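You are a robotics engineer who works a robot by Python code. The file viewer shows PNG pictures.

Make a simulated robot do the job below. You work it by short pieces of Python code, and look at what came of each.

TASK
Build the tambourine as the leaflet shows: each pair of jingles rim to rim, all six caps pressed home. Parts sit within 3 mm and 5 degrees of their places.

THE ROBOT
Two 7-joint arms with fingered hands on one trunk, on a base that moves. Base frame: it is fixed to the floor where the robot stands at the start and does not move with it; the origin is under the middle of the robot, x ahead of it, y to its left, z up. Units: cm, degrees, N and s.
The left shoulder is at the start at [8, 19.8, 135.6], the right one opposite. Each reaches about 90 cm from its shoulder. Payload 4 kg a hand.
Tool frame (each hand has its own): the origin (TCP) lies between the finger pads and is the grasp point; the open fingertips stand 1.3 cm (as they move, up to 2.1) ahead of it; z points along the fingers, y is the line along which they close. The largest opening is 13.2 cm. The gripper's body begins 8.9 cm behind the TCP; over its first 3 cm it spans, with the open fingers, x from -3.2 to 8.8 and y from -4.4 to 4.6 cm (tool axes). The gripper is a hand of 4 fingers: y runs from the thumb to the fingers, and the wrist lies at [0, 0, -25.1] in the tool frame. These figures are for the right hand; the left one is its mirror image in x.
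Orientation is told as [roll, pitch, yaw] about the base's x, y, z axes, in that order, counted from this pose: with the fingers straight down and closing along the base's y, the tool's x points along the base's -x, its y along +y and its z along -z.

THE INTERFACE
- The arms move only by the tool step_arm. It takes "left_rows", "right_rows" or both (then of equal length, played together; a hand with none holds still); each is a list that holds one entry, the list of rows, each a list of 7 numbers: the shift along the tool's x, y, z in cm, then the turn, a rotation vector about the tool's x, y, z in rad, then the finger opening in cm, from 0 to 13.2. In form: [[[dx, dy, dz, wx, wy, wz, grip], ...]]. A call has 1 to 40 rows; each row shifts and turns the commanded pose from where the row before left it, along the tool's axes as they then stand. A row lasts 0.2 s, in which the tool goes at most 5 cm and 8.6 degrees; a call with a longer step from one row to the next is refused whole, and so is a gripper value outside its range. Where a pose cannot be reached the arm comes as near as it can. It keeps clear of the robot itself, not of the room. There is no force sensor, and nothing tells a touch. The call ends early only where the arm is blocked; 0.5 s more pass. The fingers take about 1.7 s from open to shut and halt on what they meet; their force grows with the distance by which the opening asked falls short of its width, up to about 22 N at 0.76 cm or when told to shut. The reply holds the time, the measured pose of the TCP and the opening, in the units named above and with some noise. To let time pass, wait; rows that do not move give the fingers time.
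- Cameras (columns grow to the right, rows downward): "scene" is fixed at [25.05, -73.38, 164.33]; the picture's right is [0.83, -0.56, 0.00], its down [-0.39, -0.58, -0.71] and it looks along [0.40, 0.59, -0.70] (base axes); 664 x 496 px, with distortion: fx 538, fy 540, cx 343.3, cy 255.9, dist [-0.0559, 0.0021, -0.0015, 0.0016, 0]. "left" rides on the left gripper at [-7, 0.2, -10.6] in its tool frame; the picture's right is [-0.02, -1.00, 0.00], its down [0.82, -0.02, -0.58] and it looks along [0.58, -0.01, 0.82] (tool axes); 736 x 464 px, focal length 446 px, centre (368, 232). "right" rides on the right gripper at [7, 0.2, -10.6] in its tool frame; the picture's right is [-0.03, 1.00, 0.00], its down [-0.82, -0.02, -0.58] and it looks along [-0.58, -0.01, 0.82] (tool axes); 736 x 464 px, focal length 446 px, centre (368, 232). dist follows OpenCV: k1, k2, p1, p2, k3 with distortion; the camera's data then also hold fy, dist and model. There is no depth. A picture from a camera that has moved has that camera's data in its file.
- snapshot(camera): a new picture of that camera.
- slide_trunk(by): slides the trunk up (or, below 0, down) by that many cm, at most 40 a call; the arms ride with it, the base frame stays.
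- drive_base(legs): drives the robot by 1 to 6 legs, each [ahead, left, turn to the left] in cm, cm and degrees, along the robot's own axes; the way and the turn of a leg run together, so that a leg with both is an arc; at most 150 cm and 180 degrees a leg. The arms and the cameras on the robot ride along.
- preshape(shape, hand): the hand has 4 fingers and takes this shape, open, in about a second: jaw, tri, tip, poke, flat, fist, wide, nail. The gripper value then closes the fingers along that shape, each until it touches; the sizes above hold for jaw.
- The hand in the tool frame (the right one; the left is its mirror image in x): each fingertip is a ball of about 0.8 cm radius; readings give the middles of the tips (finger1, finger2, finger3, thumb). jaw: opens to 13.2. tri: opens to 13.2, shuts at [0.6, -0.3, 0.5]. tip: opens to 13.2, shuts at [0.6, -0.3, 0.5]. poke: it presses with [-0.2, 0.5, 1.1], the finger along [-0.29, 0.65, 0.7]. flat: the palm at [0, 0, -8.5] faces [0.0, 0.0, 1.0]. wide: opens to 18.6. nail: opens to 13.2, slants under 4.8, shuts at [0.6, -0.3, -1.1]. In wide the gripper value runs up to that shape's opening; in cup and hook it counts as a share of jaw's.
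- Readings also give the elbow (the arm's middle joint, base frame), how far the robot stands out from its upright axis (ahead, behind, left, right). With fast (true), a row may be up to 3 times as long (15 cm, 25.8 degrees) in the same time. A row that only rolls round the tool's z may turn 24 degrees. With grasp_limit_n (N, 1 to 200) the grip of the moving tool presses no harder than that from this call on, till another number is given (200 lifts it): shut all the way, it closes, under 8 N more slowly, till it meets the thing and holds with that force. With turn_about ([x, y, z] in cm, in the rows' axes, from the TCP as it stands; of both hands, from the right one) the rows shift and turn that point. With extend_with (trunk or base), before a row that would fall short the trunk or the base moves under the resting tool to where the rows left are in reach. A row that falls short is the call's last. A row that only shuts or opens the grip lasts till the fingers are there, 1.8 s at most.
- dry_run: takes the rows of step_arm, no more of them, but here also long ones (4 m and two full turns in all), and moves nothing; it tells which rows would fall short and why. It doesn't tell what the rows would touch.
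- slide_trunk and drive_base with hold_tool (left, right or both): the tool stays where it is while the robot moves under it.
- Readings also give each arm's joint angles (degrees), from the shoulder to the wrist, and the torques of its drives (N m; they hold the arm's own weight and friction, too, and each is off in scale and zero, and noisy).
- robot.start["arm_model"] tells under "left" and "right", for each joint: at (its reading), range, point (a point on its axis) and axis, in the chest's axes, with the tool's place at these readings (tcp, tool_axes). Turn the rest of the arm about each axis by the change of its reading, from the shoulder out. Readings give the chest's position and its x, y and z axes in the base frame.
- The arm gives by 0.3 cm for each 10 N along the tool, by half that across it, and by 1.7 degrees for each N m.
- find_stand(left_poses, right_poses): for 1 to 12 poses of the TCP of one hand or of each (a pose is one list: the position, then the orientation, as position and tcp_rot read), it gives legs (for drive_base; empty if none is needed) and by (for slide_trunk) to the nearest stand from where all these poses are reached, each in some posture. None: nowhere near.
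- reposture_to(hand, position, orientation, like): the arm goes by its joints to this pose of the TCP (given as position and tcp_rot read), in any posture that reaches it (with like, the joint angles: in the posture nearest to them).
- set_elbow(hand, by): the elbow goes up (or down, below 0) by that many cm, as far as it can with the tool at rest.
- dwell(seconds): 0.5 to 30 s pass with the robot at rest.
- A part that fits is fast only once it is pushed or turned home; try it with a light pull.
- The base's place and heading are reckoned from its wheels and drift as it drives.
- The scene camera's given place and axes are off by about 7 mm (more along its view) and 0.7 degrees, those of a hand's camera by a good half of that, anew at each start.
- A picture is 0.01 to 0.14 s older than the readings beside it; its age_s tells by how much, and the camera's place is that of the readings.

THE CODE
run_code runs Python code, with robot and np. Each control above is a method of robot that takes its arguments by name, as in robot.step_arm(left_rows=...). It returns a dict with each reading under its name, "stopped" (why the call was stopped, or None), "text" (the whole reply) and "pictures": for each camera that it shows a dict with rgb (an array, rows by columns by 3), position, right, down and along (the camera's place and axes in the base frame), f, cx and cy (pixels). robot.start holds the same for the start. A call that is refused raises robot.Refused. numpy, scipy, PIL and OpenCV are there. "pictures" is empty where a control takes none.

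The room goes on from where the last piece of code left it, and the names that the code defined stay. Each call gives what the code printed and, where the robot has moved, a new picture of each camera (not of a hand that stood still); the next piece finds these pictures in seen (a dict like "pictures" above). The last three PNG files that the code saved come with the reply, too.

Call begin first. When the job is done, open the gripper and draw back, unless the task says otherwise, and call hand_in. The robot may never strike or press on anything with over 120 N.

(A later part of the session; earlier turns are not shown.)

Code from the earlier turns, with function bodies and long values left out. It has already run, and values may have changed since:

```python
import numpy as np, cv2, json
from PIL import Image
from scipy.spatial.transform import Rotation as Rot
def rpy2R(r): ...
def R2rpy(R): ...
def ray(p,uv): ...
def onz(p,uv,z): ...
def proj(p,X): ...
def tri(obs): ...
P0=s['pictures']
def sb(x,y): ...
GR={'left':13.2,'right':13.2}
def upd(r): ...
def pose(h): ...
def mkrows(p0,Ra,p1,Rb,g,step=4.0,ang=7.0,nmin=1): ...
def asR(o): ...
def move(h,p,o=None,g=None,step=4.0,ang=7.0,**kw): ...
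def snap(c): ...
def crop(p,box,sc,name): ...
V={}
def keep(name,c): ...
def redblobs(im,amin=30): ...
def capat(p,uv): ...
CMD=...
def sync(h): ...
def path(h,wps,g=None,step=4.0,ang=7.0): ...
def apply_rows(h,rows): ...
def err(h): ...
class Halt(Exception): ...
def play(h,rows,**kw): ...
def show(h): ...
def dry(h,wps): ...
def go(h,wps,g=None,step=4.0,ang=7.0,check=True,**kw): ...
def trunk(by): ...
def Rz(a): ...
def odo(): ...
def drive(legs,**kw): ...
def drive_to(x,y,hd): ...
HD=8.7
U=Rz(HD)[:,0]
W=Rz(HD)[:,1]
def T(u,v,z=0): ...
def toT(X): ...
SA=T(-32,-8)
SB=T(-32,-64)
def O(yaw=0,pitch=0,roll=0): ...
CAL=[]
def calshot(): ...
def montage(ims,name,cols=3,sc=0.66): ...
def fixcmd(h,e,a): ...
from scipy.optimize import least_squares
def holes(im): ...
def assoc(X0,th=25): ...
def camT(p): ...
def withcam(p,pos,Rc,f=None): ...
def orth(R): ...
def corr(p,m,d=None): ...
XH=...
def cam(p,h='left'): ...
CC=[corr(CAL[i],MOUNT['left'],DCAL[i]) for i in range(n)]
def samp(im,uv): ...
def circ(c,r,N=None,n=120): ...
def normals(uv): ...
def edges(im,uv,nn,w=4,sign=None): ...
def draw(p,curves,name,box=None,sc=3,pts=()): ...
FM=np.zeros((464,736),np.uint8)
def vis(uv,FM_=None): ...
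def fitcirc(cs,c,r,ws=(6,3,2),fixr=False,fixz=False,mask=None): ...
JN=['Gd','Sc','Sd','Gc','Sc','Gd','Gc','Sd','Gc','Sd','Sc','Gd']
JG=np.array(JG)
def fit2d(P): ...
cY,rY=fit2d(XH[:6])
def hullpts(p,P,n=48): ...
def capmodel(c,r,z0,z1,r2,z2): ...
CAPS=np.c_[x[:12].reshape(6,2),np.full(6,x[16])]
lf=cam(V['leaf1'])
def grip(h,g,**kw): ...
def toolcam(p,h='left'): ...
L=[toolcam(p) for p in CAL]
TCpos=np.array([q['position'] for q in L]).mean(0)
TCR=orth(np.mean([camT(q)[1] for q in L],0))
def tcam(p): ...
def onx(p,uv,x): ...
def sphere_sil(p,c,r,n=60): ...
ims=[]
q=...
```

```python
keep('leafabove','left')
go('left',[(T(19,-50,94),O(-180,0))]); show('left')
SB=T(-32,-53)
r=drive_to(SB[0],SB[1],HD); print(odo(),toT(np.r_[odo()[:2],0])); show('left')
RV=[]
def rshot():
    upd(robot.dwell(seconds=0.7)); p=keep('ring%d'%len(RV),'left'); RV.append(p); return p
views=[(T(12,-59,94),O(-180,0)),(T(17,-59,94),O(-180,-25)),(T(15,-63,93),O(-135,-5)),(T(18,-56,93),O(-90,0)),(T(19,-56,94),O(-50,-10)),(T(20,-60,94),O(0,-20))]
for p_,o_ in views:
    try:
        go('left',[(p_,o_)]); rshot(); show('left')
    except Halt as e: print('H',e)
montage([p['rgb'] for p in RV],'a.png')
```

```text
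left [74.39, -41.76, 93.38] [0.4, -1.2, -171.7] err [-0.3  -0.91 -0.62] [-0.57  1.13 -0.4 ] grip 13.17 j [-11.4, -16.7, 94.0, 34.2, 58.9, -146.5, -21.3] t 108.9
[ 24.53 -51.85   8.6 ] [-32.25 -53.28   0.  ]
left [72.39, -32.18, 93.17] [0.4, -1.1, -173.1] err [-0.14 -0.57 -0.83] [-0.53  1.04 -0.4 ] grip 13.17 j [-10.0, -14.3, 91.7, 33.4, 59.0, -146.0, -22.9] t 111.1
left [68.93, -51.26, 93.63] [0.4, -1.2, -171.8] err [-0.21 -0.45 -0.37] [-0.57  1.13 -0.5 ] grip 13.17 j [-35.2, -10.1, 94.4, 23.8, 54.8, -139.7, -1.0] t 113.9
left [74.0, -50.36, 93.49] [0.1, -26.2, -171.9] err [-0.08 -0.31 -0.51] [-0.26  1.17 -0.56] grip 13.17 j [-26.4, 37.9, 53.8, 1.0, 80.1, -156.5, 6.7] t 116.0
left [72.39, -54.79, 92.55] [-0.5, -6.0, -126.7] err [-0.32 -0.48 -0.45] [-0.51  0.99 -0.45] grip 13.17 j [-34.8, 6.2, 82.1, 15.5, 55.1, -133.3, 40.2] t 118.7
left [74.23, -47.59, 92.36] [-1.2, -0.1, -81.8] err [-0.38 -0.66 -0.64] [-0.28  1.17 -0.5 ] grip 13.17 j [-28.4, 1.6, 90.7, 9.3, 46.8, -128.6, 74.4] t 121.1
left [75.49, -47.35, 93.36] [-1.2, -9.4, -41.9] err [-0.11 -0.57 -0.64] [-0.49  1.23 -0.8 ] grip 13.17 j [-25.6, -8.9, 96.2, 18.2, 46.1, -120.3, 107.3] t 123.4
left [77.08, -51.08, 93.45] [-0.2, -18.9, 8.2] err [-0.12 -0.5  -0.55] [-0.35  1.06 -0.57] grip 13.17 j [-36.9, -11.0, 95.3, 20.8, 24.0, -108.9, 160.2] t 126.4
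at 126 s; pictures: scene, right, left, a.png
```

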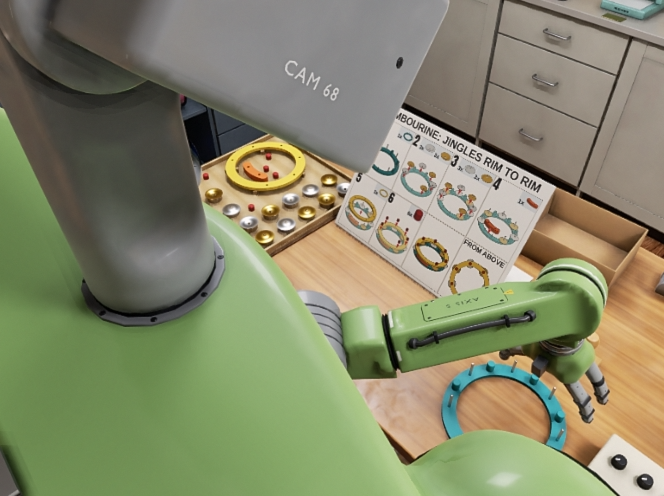

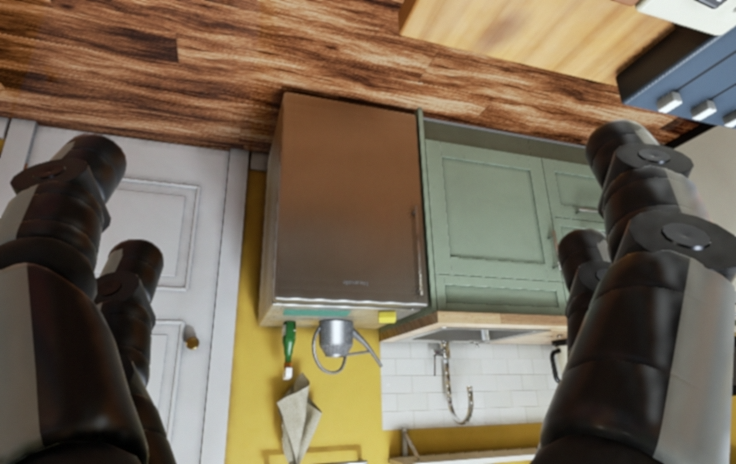

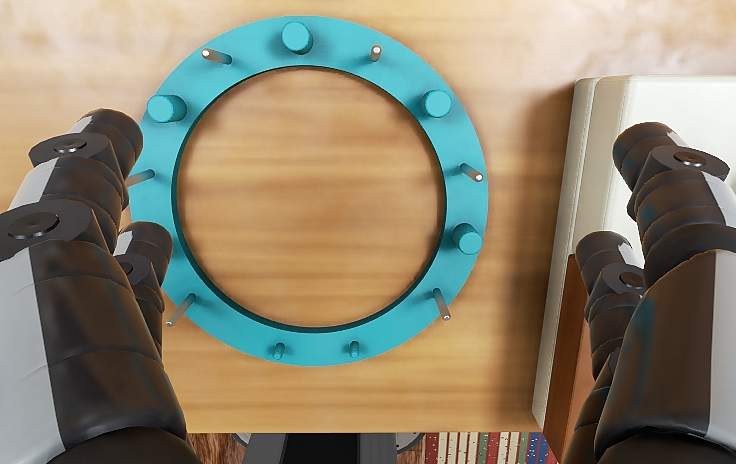

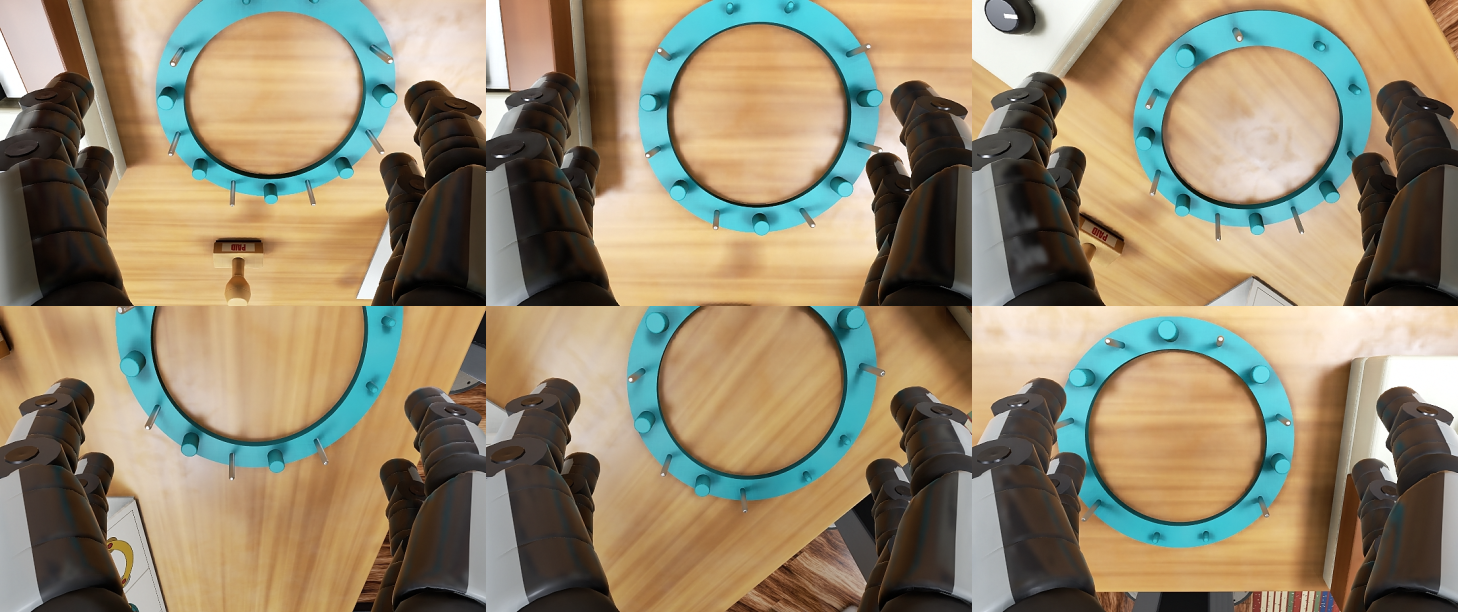

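```python
fixcmd('left',(-0.2,-0.5,-0.55),(-0.42,1.1,-0.55))
RC=[cam(p) for p in RV]
p=RC[5]
crop(p,(110,0,510,380),3.5,'a.png')
crop(RC[2],(230,0,630,380),3.5,'b.png')
tips5=[(169,323),(122,183),(206,53),(377,49),(479,177),(447,317)]
tips2=[None,(498,351),(373,362),(271,294),(265,157),(401,53)]
for a,b in zip(tips5,tips2):
    if b: 
        X,e=tri([(RC[5],a),(RC[2],b)]); print(toT(X),e)
x,m,k=fitcirc(RC,onz(p,(312,198),80.8),10.44,(12,8,4,2)); print(toT(x[:3]),x[3],m)
```

```text
[ 18.54 -48.18  84.11] [2.30594420671426, 1.8700941612972526]
[ 24.62 -52.87  84.11] [1.8595512624965638, 1.3737051839562908]
[ 24.93 -60.71  84.25] [1.0490614569868941, 0.8530819679229941]
[ 19.09 -65.99  83.89] [0.3406089531089246, 0.35838322602894024]
[ 11.33 -64.92  83.94] [0.38824874106850427, 0.5039868109162265]
[ 16.41 -56.99  80.65] 10.445661346397767 0.4640261683557526
at 126 s; pictures: a.png, b.png
```

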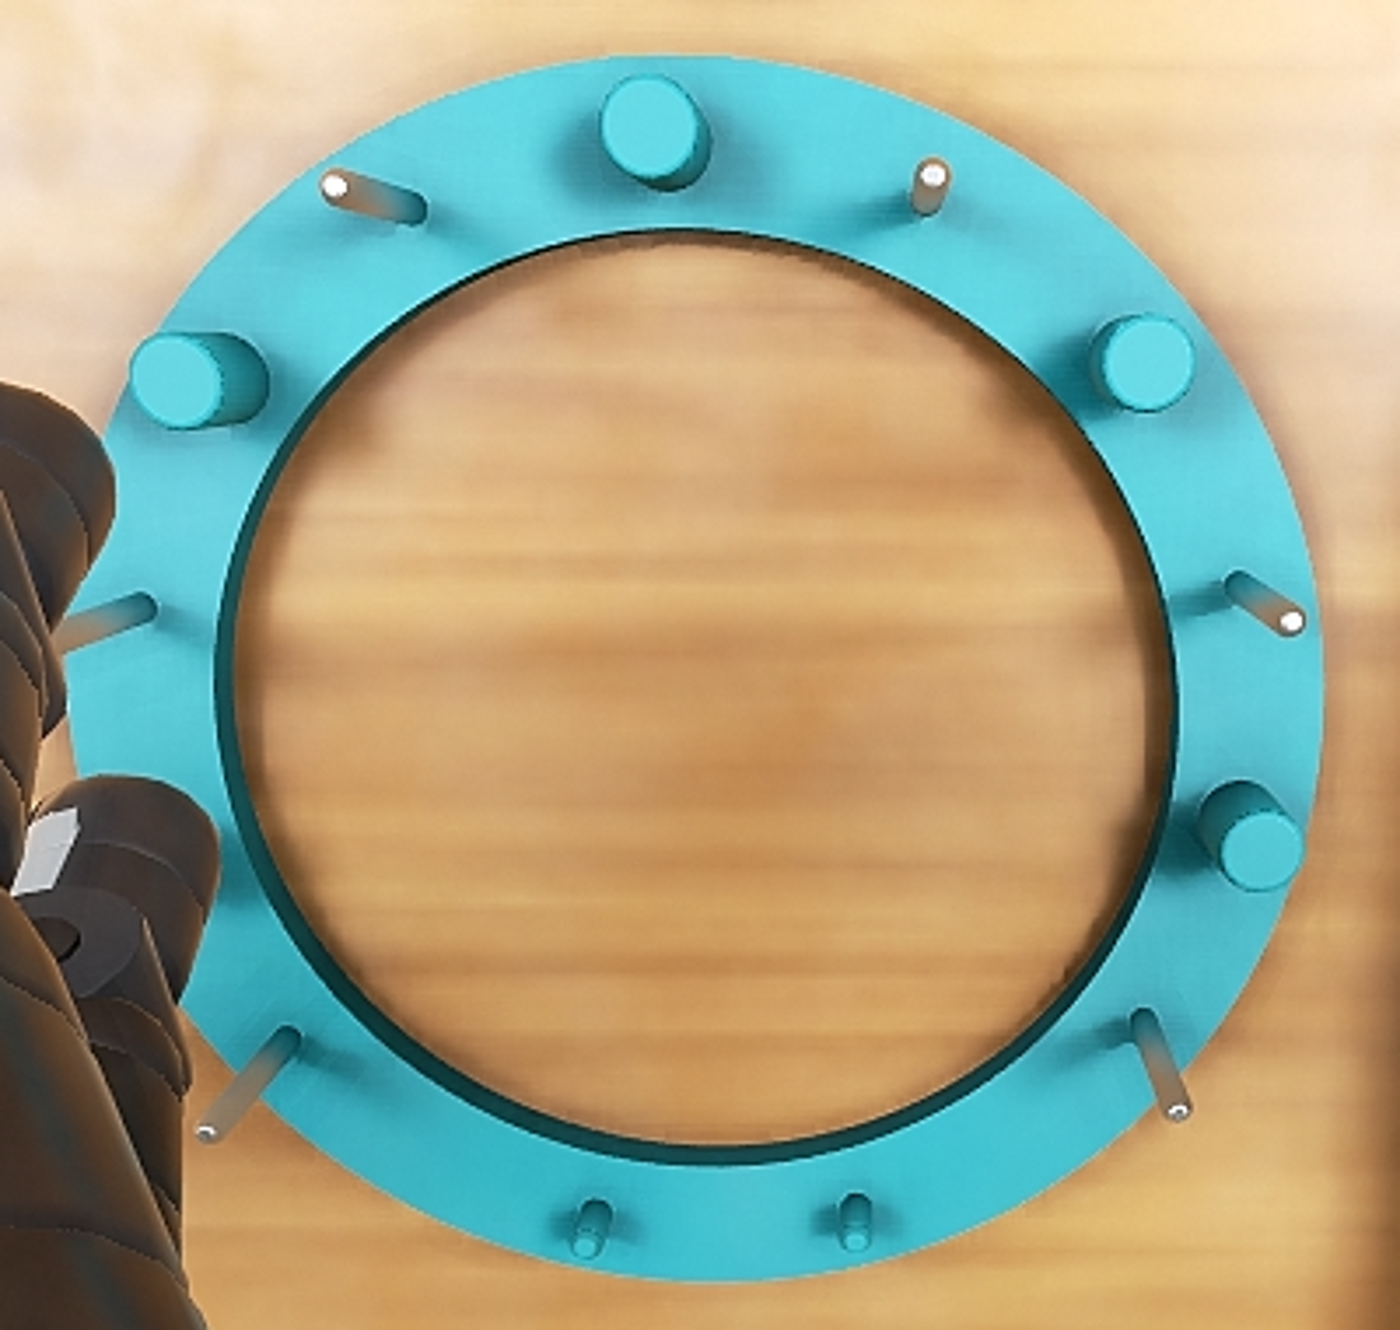

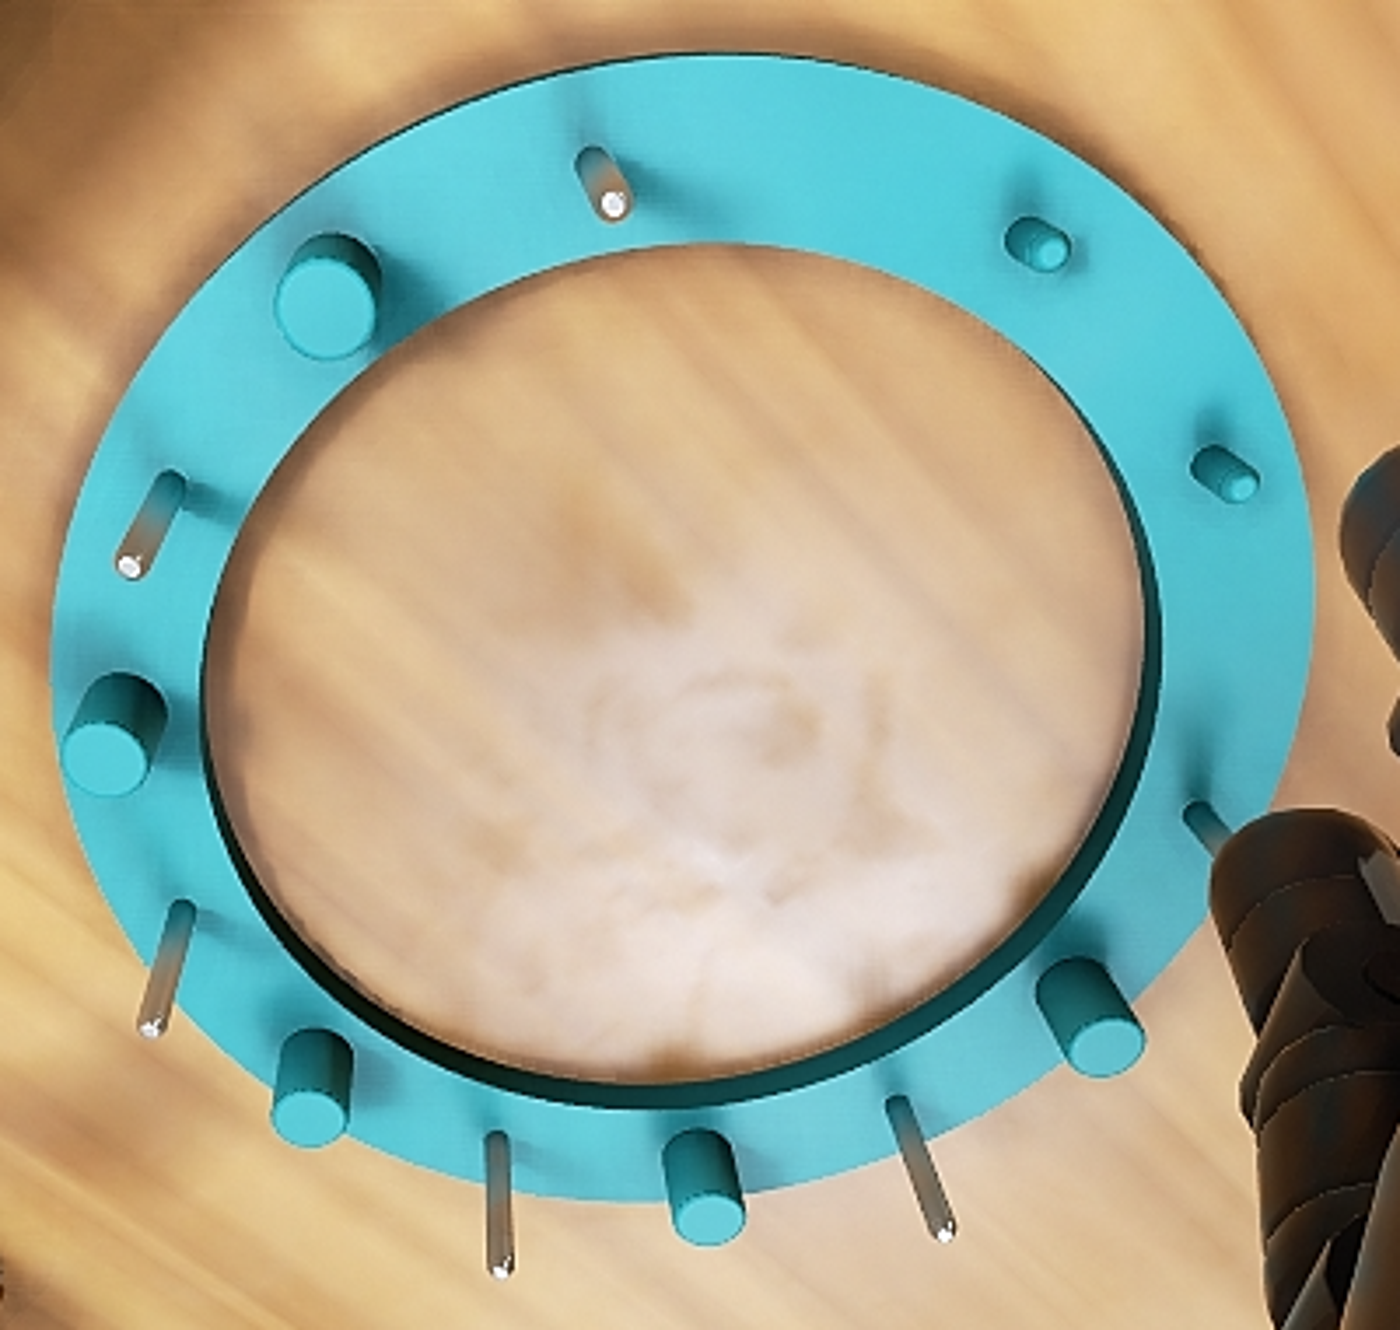

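```python
PINA=np.array([125,75,25,-25,-75,-125.]); POSTA=np.array([100,50,0,-50,-100.]); PEGA=np.array([165,195.])
DM=dict(Ro=10.45,Ri=8.03,th=0.7,rq=0.72,hq=1.6,rp=0.24,hp=3.3,rg=0.28,hg=1.0,Rp=9.24,Rq=9.24)
def pol(R_,a,z=0.): 
    a=np.radians(a); return np.stack([R_*np.cos(a),R_*np.sin(a),z+0*a],-1)
def cylfeat(c,r,z0,z1,C,kind,top=True,bottom=True,ns=10):
    # returns pts, tangent, outward, kind
    d=C[:2]-c[:2]; D=np.linalg.norm(d); a=np.arctan2(d[1],d[0]); b=np.arccos(min(r/D,1))
    P=[];Tn=[];On=[];K=[]
    for sg in(-1,1):
        o=np.array([np.cos(a+sg*b),np.sin(a+sg*b),0])
        for z in np.linspace(z0+0.1,z1-0.1,ns): P.append([c[0]+r*o[0],c[1]+r*o[1],z]);Tn.append([0,0,1]);On.append(o);K.append(kind)
    if bottom:
        for t in np.linspace(-0.9,0.9,ns):
            o=np.array([np.cos(a+t*b),np.sin(a+t*b),0]); P.append([c[0]+r*o[0],c[1]+r*o[1],z0]);Tn.append([-o[1],o[0],0]);On.append(o);K.append(kind)
    if top:
        for t in np.linspace(-0.9,0.9,ns):
            o=-np.array([np.cos(a+t*b),np.sin(a+t*b),0]); P.append([c[0]+r*o[0],c[1]+r*o[1],z1]);Tn.append([-o[1],o[0],0]);On.append(o);K.append(kind+1)
    return np.array(P),np.array(Tn,float),np.array(On),np.array(K)
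def ringfeat(C,dm,skip_pins=()):
    a=np.arange(0,360,1.5); F=[]
    rad=pol(1,a); tan=pol(1,a+90)
    F.append((pol(dm['Ro'],a),tan,rad,np.zeros(len(a),int)))
    F.append((pol(dm['Ri'],a),tan,-rad,np.zeros(len(a),int)))
    for q in POSTA: F.append(cylfeat(pol(dm['Rq'],q),dm['rq'],0,dm['hq'],C,2))
    for i,q in enumerate(PINA):
        if i not in skip_pins: F.append(cylfeat(pol(dm['Rp'],q),dm['rp'],0,dm['hp']-0.5,C,4,top=False,bottom=False,ns=14))
    return [np.concatenate([f[i] for f in F]) for i in range(4)]
def inframe(p,c,R):
    pos,Rc=camT(p); return withcam(p,R.T@(pos-c),R.T@Rc)
def imgnormal(q,P,Tn,On):
    uv=proj(q,P); t=proj(q,P+0.01*Tn)-uv; o=proj(q,P+0.01*On)-uv
    nn=np.stack([t[:,1],-t[:,0]],1); nn/=np.linalg.norm(nn,axis=1)[:,None]+1e-12
    nn*=np.sign((nn*o).sum(1))[:,None]; return uv,nn
def isteal(c): return ((c[...,1]+c[...,2])/2-c[...,0]>0.30*(c[...,1]+c[...,2])/2)&(c[...,1]>45)
def ringobs(q,dm,w,mask=None,skip_pins=()):
    P,Tn,On,K=ringfeat(q['position'],dm,skip_pins); im=q['rgb']
    front=((P-q['position'])@q['along'])>3
    P=P.copy(); P[~front]=q['position']+q['along']*10
    uv,nn=imgnormal(q,P,Tn,On)
    wall=((proj(q,P-[0,0,dm['th']])-uv)*nn).sum(1)
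    e1,g1=edges(im,uv,nn,w,sign=(0.8,-0.15,-0.45)); e2,g2=edges(im,uv,nn,w,sign=(0,-0.7,-0.7)); e3,g3=edges(im,uv,nn,w,sign=(0,0.7,0.7)); e4,g4=edges(im,uv,nn,w)
    e=e4.copy(); g=g4.copy()
    A=(K==0)&(wall<0); B=(K==0)&(wall>1.5)
    e[A]=e1[A]; g[A]=g1[A]; e[B]=e2[B]; g[B]=g2[B]; g[(K==0)&~A&~B]=0
    Q=K==2; e[Q]=e3[Q]; g[Q]=g3[Q]; Q3=K==3; e[Q3]=e1[Q3]; g[Q3]=g1[Q3]
    ci=samp(im,(e-2.5*nn)[None])[0]; co=samp(im,(e+2.5*nn)[None])[0]
    ok=front&(g>10)
    ok&=np.where(K<4,isteal(ci),isteal(co)&(co[:,1]>110))
    wood=(co[:,0]>co[:,2]+12)&(co[:,0]>110)
    ok&=np.where(A|Q3,wood,True); ok&=np.where(Q,isteal(co)&(co[:,1]>100),True); ok&=np.where(B,ci[:,1]>110,True)
    if mask is not None: ok&=vis(uv,mask)
    return P,e,nn,ok,K
def poseR(x): return x[:3],Rz(x[5])@Rot.from_euler('xy',x[3:5],degrees=True).as_matrix()
xr=np.r_[x[:2],80.7,0,0,HD+1.5]
keys=['Ro','Ri','rq','hq','rp','Rp','Rq']
Xs=np.tile(xr,(len(RC),1)); dm=dict(DM)
for w in (10,6,4,3,2,2):
    OB=[ringobs(inframe(p,*poseR(Xs[i])),dm,w,FM) for i,p in enumerate(RC)]
    Cs=[inframe(p,*poseR(Xs[i]))['position'] for i,p in enumerate(RC)]
    def f(y):
        d=dict(dm); d.update(zip(keys,y[:len(keys)])); Z=y[len(keys):].reshape(-1,6); out=[]
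        for i,p in enumerate(RC):
            P,e,nn,ok,K=OB[i]; P=ringfeat(Cs[i],d)[0]
            r=((proj(inframe(p,*poseR(Z[i])),P[ok])-e[ok])*nn[ok]).sum(1); out.append(np.sign(r)*np.sqrt(np.log1p((r/0.5)**2))*1.5)
        out.append(((Z-Z.mean(0))/[.08,.08,.08,.08,.08,.08]).ravel()); out.append((y[:len(keys)]-[DM[k] for k in keys])/(0.3 if w<5 else 0.01)); out.append([(d['Rp']-9.24)/0.005])
        return np.concatenate(out)
    so=least_squares(f,np.r_[[dm[k] for k in keys],Xs.ravel()],max_nfev=12)
    dm.update(zip(keys,so.x[:len(keys)])); Xs=so.x[len(keys):].reshape(-1,6)
print({k:round(float(v),3) for k,v in dm.items()}); print(np.c_[toT(Xs[:,:3]),Xs[:,3:]], [int(o[3].sum()) for o in OB])
q=inframe(RC[2],*poseR(Xs[2])); draw(q,[ringfeat(q['position'],dm)[0]],'a.png',(230,0,630,380),3.5,pts=OB[2][1][OB[2][3]]);
```

```text
{'Ro': 10.437, 'Ri': 8.026, 'th': 0.7, 'rq': 0.7, 'hq': 1.731, 'rp': 0.247, 'hp': 3.3, 'rg': 0.28, 'hg': 1.0, 'Rp': 9.24, 'Rq': 9.24}
[[ 16.4  -56.97  80.67   0.    -0.07  10.62]
 [ 16.44 -57.11  80.78  -0.05  -0.05  10.61]
 [ 16.37 -56.98  80.72  -0.02   0.02  10.63]
 [ 16.37 -57.05  80.67   0.03   0.    10.48]
 [ 16.44 -57.03  80.69  -0.02  -0.11  10.58]
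 [ 16.44 -57.09  80.64  -0.02  -0.14  10.55]] [632, 722, 618, 429, 536, 609]
at 126 s; pictures: a.png
```

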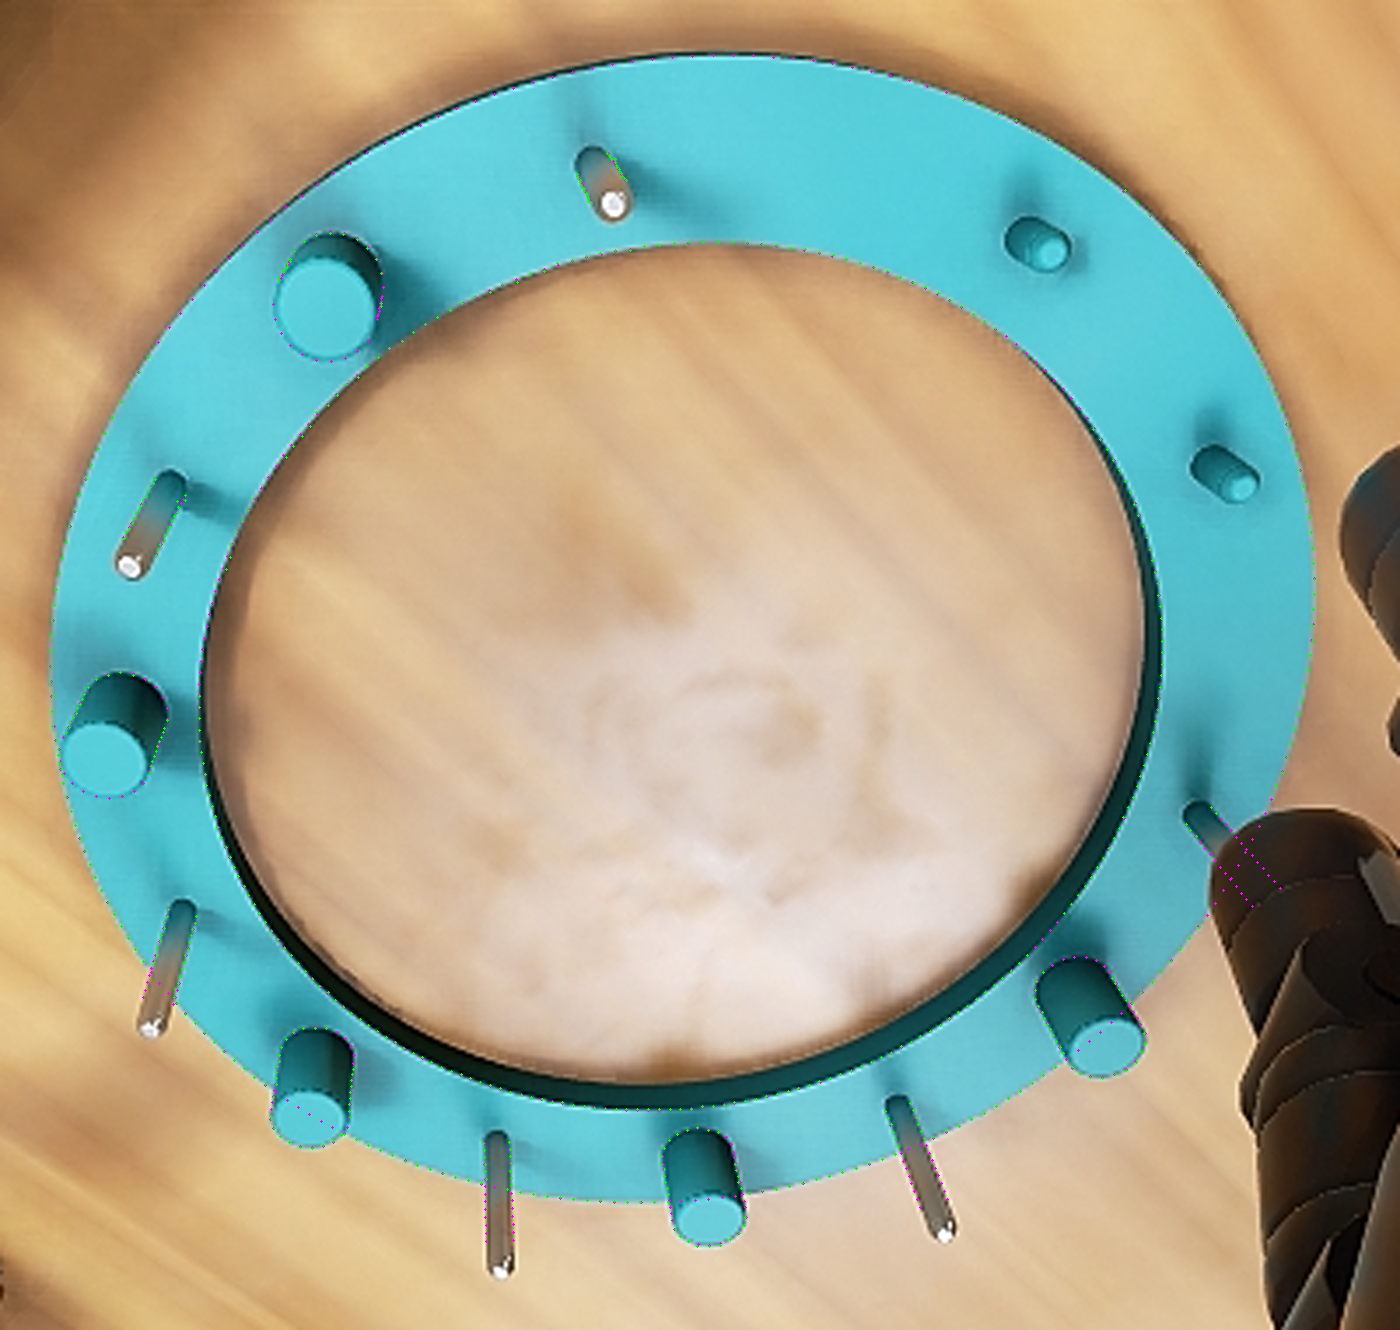

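```python
DM=dict(dm)
Q=[inframe(p,*poseR(Xs[i])) for i,p in enumerate(RC)]
def c5(a,b): return (110+(a+.5)/3.5-.5,(b+.5)/3.5-.5)
def c2(a,b): return (230+(a+.5)/3.5-.5,(b+.5)/3.5-.5)
for a,b,an in [((335,185),(945,1234),25),((933,175),(501,1270),-25),((1291,621),(151,1027),-75+50),((1178,1111),(129,566),-75)]: pass
for a,b in [((335,185),(501,1270)),((933,175),(151,1027)),((1291,621),(129,566)),((1178,1111),(614,204)),((855,1242),(1050,251)),((587,1249),(1243,487))]:
    X,e=tri([(Q[5],c5(*a)),(Q[2],c2(*b))]); print(np.round(X,3),round(np.hypot(*X[:2]),3),round(np.degrees(np.arctan2(X[1],X[0])),2),np.round(e,2))
# keyboard corners
print(toT(tri([(RC[5],(596,80)),(RC[2],(141,112))])[0]))
print([toT(onz(RC[5],uv,z)) for uv,z in [((574,82),83),((533,420),83),((596,80),85),((568,256),85)]])
# jingle holes
for j in (9,2,7):
    c=JG[j,:3]+[0,0,0.5]; print(JN[j],fitcirc(CC,c,0.3,(2,1.5,1.5))[0]-np.r_[JG[j,:3],0])
```

```text
[8.39 3.93 3.38] 9.268 25.06 [0.17 0.13]
[ 8.39 -3.9   3.37] 9.252 -24.94 [0.19 0.16]
[ 2.41 -8.93  3.44] 9.247 -74.92 [0.01 0.01]
[-5.29 -7.56  3.46] 9.227 -124.95 [0.16 0.21]
[-8.93 -2.4   1.13] 9.248 -164.97 [0.34 0.44]
[-8.92  2.35  1.21] 9.226 165.25 [0.09 0.11]
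[ 23.59 -72.21  80.65]
[array([ 23.72, -70.54,  83.  ]), array([  3.78, -70.94,  83.  ]), array([ 23.74, -70.62,  85.  ]), array([ 15.33, -70.57,  85.  ])]
Sd [0.01 0.   0.49 0.31]
Sd [ 0.01 -0.    0.48  0.3 ]
Sd [ 0.   -0.    0.49  0.31]
at 126 s; pictures: none, as the robot has not moved
```

```python
DM['hp']=3.42; DM['hg']=1.2
crop(RC[5],(500,40,680,460),3,'a.png')
crop(RC[0],(0,0,220,300),4,'b.png')
crop(RC[1],(0,0,220,340),4,'c.png')
```

```text
at 126 s; pictures: a.png, b.png, c.png
```

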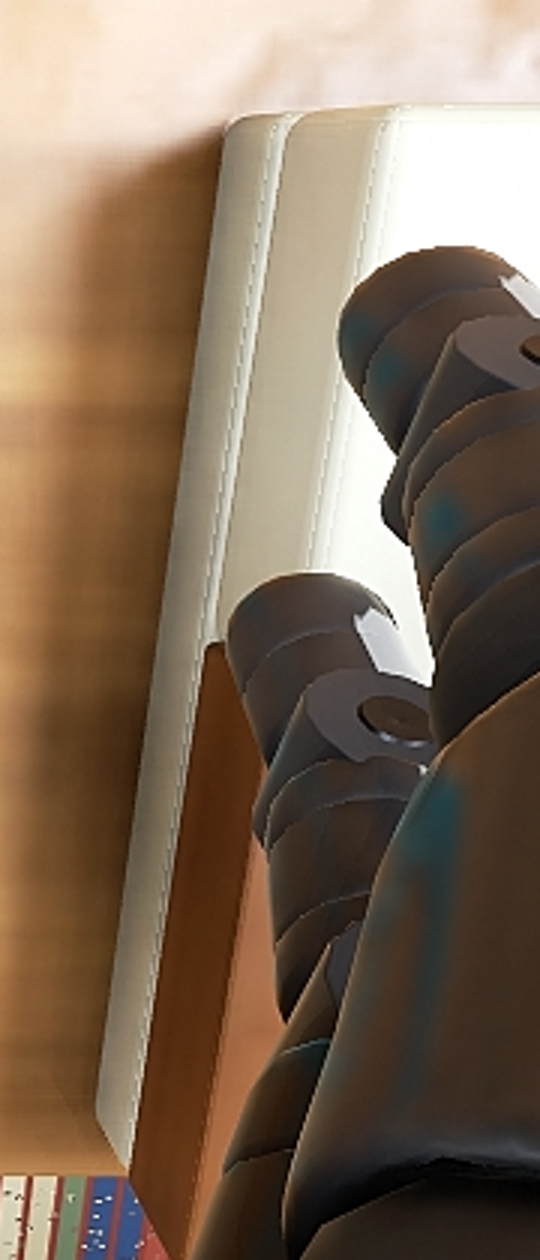

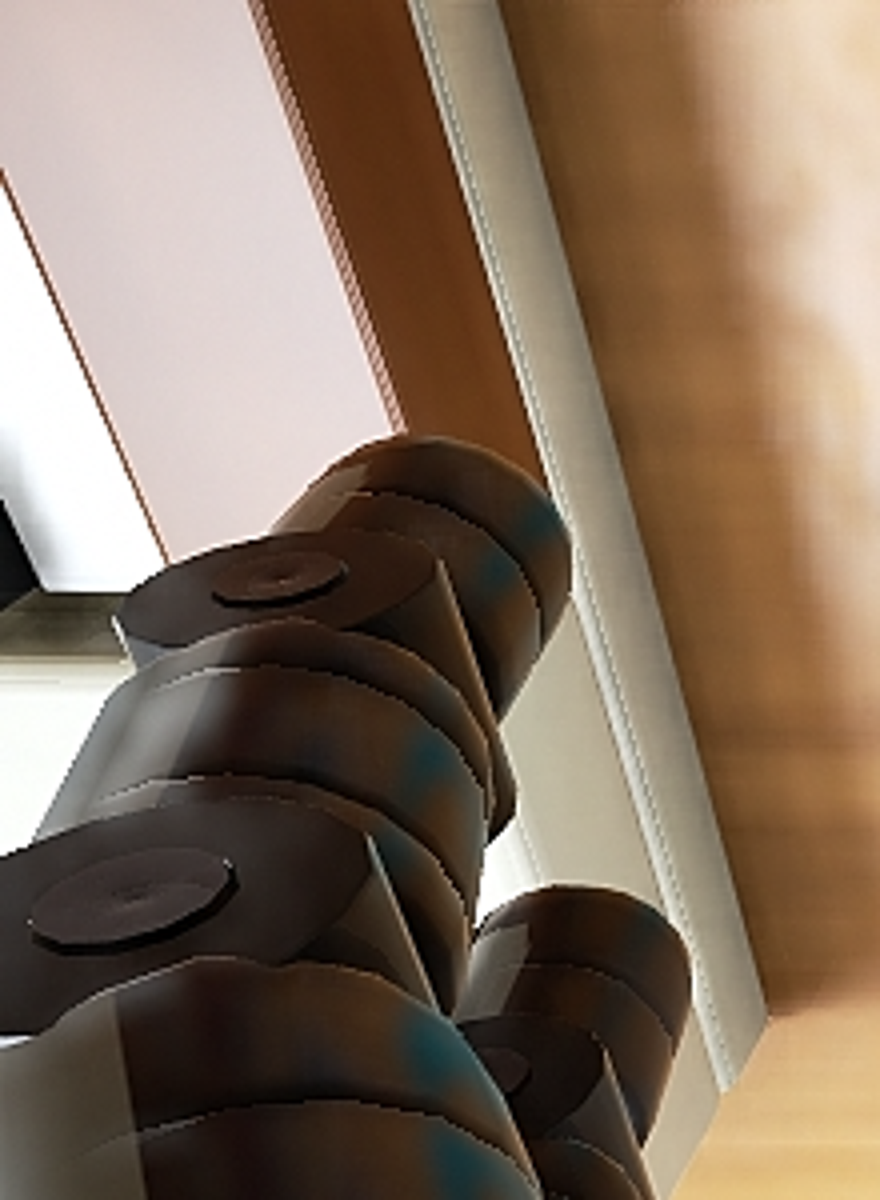

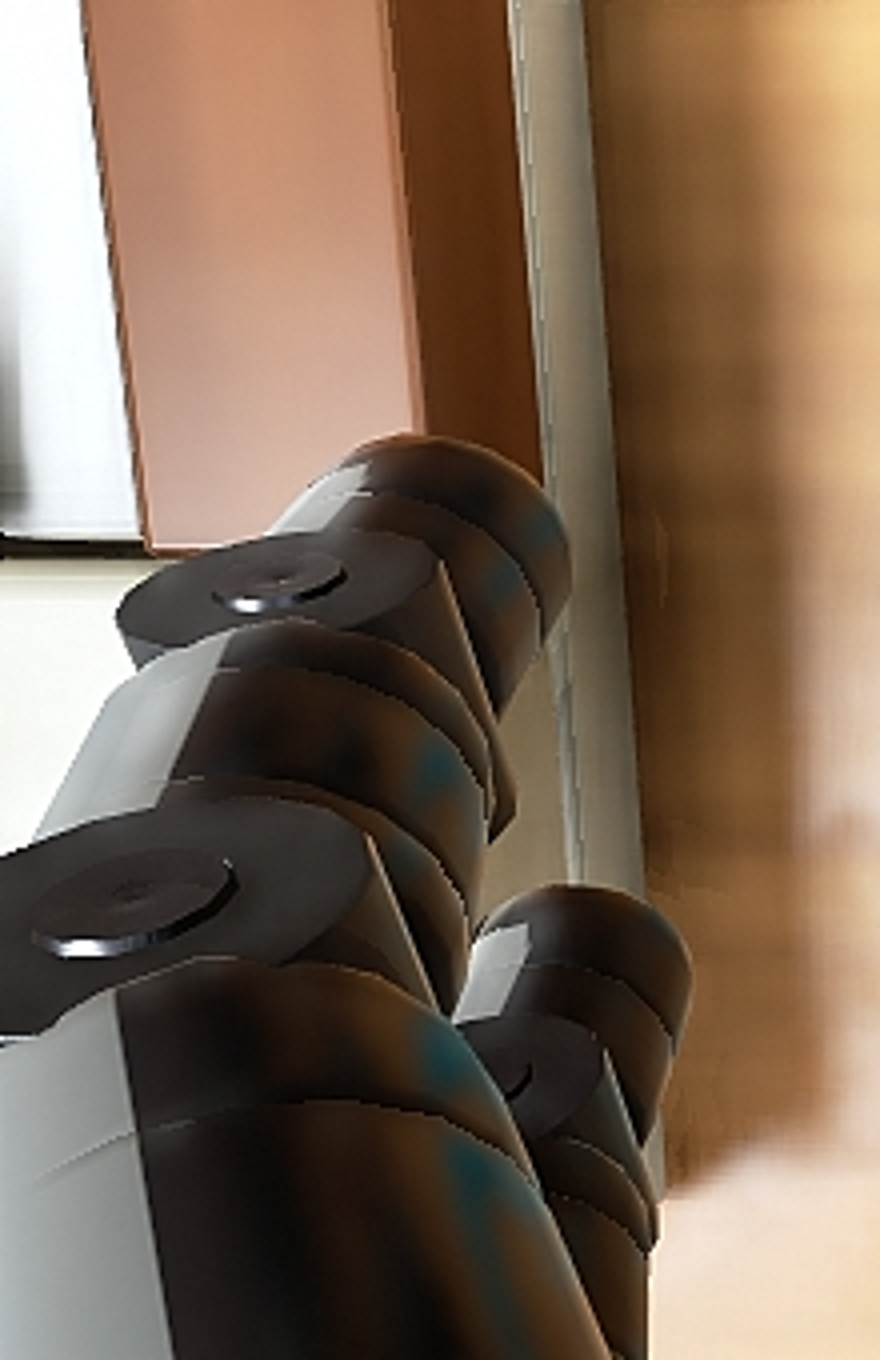

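```python
def onv(p,uv,v):
    o,d=ray(p,uv); o=toT(o); d=np.array([d@U,d@W,d[2]]); return o+d*(v-o[1])/d[1]
k5=lambda a,b:(500+a/3,40+b/3)
print([toT(onz(RC[5],k5(*a),80.1)) for a in [(224,130),(96,1110)]],[toT(onz(RC[0],(a/4,b/4),80.1)) for a,b in [(497,0),(768,1015)]])
print([onv(RC[5],k5(*a),-72.1) for a in [(285,130),(400,120),(250,850),(210,1200)]],[onv(RC[0],(a/4,b/4),-72.3) for a,b in [(250,0),(395,430)]])
```

```text
[array([ 23.77, -71.91,  80.1 ]), array([  2.22, -72.13,  80.1 ])] [array([  8.01, -71.89,  80.1 ]), array([ 23.7 , -71.76,  80.1 ])]
[array([ 23.71, -72.1 ,  81.99]), array([ 23.75, -72.1 ,  85.37]), array([ 11.4, -72.1,  84.7]), array([  4.39, -72.1 ,  85.37])] [array([  7.49, -72.3 ,  84.38]), array([ 11.96, -72.3 ,  84.32])]
at 126 s; pictures: none, as the robot has not moved
```

```python
RING={'x':Xs.mean(0).copy()}; RING['x'][3:5]=0; RING['x'][2]=80.70
NF={'left':5,'right':5}
def filt(h):
    NF[h]+=1; g=max(1/NF[h],0.15); e,a=err(h); fixcmd(h,g*e,g*a)
def goto_stand(S):
    drive_to(S[0],S[1],HD); upd(robot.dwell(seconds=0.6))
    for h in CMD: sync(h); NF[h]=1
def mv(p,o=None,h='left',free=True,settle=0.0,**kw):
    r=go(h,[(p,o)],**kw)
    if settle: upd(robot.dwell(seconds=settle))
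    if free: filt(h)
def rel(u,v,z):  # point relative to the base as it stands, table axes
    o=odo(); return np.r_[o[:2],0]+Rz(o[2])@[u,v,z]
def travel_pose(yaw=-180):
    go('left',[(rel(53,10,93),O(yaw))])
# tray model in table coordinates
JT=toT(JG[:,:3]); JT[:,2]=[82.1 if nm[1]=='c' else 81.61 for nm in JN]
CT=toT(CAPS); YT=toT(np.r_[cY,82.47]); HT=toT(XH)
TC=np.array([25,15,81.8]); TRAY={'x':np.r_[T(*TC),0,0,HD]}; LEFT=set(range(12)); RJ=2.212
def trayW(P,x=None):
    c,R=poseR(TRAY['x'] if x is None else x); return c+(np.asarray(P)-TC)@R.T
def darkmask(im):
    f=im.astype(int); m=(f.max(2)<75).astype(np.uint8); m=cv2.morphologyEx(m,cv2.MORPH_OPEN,np.ones((9,9),np.uint8))
    return cv2.dilate(m,np.ones((7,7),np.uint8))
def fingermask(g):
    q=tcam(V['jaw3.2']); M=np.zeros((464,736),np.uint8); y=g/2+0.8
    k1=np.interp(g,[0,3.2,5.5,13.2],[2.4,3.9,4.8,7.6]); k2=np.interp(g,[0,3.2,5.5,13.2],[3.9,4.75,5.4,6.8]); z1=np.interp(g,[0,3.2,13.2],[-0.9,-1.15,-1.7])
    for a in(-1.8,1.8):
        for b in(-1,1):
            ch=[((a,b*y,0.5),0.9),((a,b*k1,z1),1.3),((a,b*k2,-4.5),1.55),((a,b*k2*0.8,-7.5),1.6)]
            for (c0,r0),(c1,r1) in zip(ch[:-1],ch[1:]):
                P=np.vstack([sphere_sil(q,c0,r0 if r0>1 else r0),sphere_sil(q,c1,r1 if r0>1 else 1.0)])
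                uv=np.clip(proj(q,P),-3000,3000); cv2.fillConvexPoly(M,cv2.convexHull(uv.astype(np.int32)),1)
            uv=proj(q,sphere_sil(q,(a,b*k1,z1),1.3)); cv2.fillConvexPoly(M,cv2.convexHull(uv.astype(np.int32)),1)
    return M
def traycurves():
    C=[circ(JT[j],RJ,n=90) for j in sorted(LEFT)]
    if TRAY.get('yellow',True): C+= [circ(YT,10.44,n=200),circ(YT,8.03,n=160)]
    return C
def loc_tray(p,coarse=True,mask=None):
    q=cam(p); im=p['rgb']; mask=fingermask(GR['left']) if mask is None else mask
    C=traycurves(); x=TRAY['x'].copy(); x[2]=81.8; x[3:5]=0
    if coarse:
        g=cv2.GaussianBlur(im.astype(np.float32),(0,0),1.5); gx=cv2.Sobel(g,cv2.CV_32F,1,0)/8; gy=cv2.Sobel(g,cv2.CV_32F,0,1)/8
        P=np.vstack(C); nn=np.vstack([normals(proj(q,trayW(c,x))) for c in C]); best=(-1,None)
        for dth in (-2,-1,0,1,2):
          for dx in np.arange(-2.4,2.41,0.12):
            for dy in np.arange(-2.4,2.41,0.12):
                y=x+[dx,dy,0,0,0,dth]; uv=proj(q,trayW(P,y)); u=uv[:,0].round().astype(int); v=uv[:,1].round().astype(int)
                ok=(u>=0)&(u<736)&(v>=0)&(v<464); ok[ok]=mask[v[ok],u[ok]]==0
                sc=np.minimum(np.linalg.norm(gx[v[ok],u[ok]]*nn[ok,:1]+gy[v[ok],u[ok]]*nn[ok,1:],axis=1),20).sum()
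                if sc>best[0]: best=(sc,y)
        x=best[1]
    for w in (5,3,2):
        P=np.vstack(C); uvs=[proj(q,trayW(c,x)) for c in C]; nn=np.vstack([normals(u) for u in uvs]); uv=np.vstack(uvs)
        e,g_=edges(im,uv,nn,w); ok=(g_>8)&vis(uv,mask)
        def f(y): return np.r_[((proj(q,trayW(P[ok],y))-e[ok])*nn[ok]).sum(1),(y[2]-81.8)/0.1,y[3]/0.05,y[4]/0.05]
        so=least_squares(f,x,loss='soft_l1',f_scale=0.5); x=so.x
    med=np.median(abs(so.fun)); d=x-TRAY['x']; TRAY['x']=x
    return dict(d=np.round(d,2),med=round(float(med),2),n=int(ok.sum()),q=q)
travel_pose(-200); goto_stand(SA); print(odo())
mv(trayW(JT[4])+[0,0,8],O(-270),g=4.4,settle=0.6); show('left')
p=keep('tmp','left'); o=loc_tray(p); print({k:v for k,v in o.items() if k!='q'})
I=draw(o['q'],[trayW(c) for c in traycurves()],None,sc=2); M=cv2.resize(fingermask(4.4),None,fx=2,fy=2); I[cv2.Canny(M*255,50,100)>0]=(0,255,0); Image.fromarray(I).save('a.png')
```

```text
Traceback (most recent call last):
  File "code32", line 62, in <module>
    travel_pose(-200); goto_stand(SA); print(odo())
    ~~~~~~~~~~~^^^^^^
  File "code32", line 16, in travel_pose
    go('left',[(rel(53,10,93),O(yaw))])
    ~~^^^^^^^^^^^^^^^^^^^^^^^^^^^^^^^^^
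  File "code11", line 7, in go
    if not t.startswith('every row'): raise Halt('dry: '+t)
                                      ^^^^^^^^^^^^^^^^^^^^^
Halt: dry: left hand would fall short: row 3, 4, 5, 6, 7, 8, 9, 10, 11, 12, 13, 14, 15, 16, 17, 18, 19, 20, 21, 22, 23 (row 3: joint 3, 7 at its end (1 is at the shoulder); short by 0.7 cm and 7.0 degrees; another posture of the arm reaches the last pose; with extend_with the robot looks for a place from which the rows are in reach)
left fingertips at the last pose, as now bent (base frame): [[72.1, -41.0, 92.4], [75.7, -41.8, 92.4], [78.6, -27.2, 92.4], [75.0, -26.5, 92.3]]
at 126 s; pictures: scene
```

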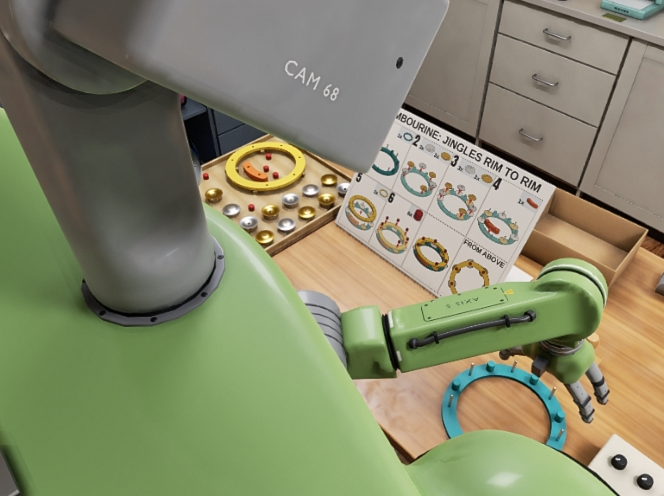

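```python
def curyaw(h='left'):
    y=R2rpy(CMD[h][1])[2]-HD
    return (y-35)%360-360+35
def mvy(p,yaw,pitch=0,h='left',free=True,settle=0.0,**kw):
    y0=curyaw(h); p0=CMD[h][0]; pt0=R2rpy(CMD[h][1])[1]; k=int(max(1,np.ceil(abs(yaw-y0)/60)))
    go(h,[(p0+(np.array(p)-p0)*(i+1)/k,O(y0+(yaw-y0)*(i+1)/k,pt0+(pitch-pt0)*(i+1)/k)) for i in range(k)],**kw)
    if settle: upd(robot.dwell(seconds=settle))
    if free: filt(h)
def travel_pose(yaw=-200): mvy(rel(55,3,92),yaw)
print(curyaw())
grip('left',4.4)
travel_pose(-200); show('left'); goto_stand(SA); print(odo())
mvy(trayW(JT[4])+[0,0,8],-270,settle=0.6); show('left')
p=keep('tmp','left'); o=loc_tray(p); print({k:v for k,v in o.items() if k!='q'})
I=draw(o['q'],[trayW(c) for c in traycurves()],None,sc=2); M=cv2.resize(fingermask(4.4),None,fx=2,fy=2); I[cv2.Canny(M*255,50,100)>0]=(0,255,0); Image.fromarray(I).save('a.png')
```

```text
-0.4606539227601729
left [78.38, -40.69, 91.94] [-0.3, 0.0, 168.8] err [-0.07 -0.   -0.05] [ 0.25 -0.05  0.08] grip 4.33 j [-19.9, 8.0, 66.1, 36.9, 56.6, -143.9, -32.9] t 135.7
[17.79 -6.12  8.9 ]
left [71.73, 20.78, 89.85] [0.2, 0.1, 98.7] err [-0.02  0.03 -0.12] [-0.06  0.09 -0.  ] grip 4.33 j [-1.7, 11.9, 49.6, 52.2, 62.7, -150.9, -116.1] t 143.3
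{'d': array([-0.9 ,  0.8 , -0.14, -0.02, -0.07,  0.66]), 'med': 0.2, 'n': 531}
at 143 s; pictures: scene, right, left, a.png
```

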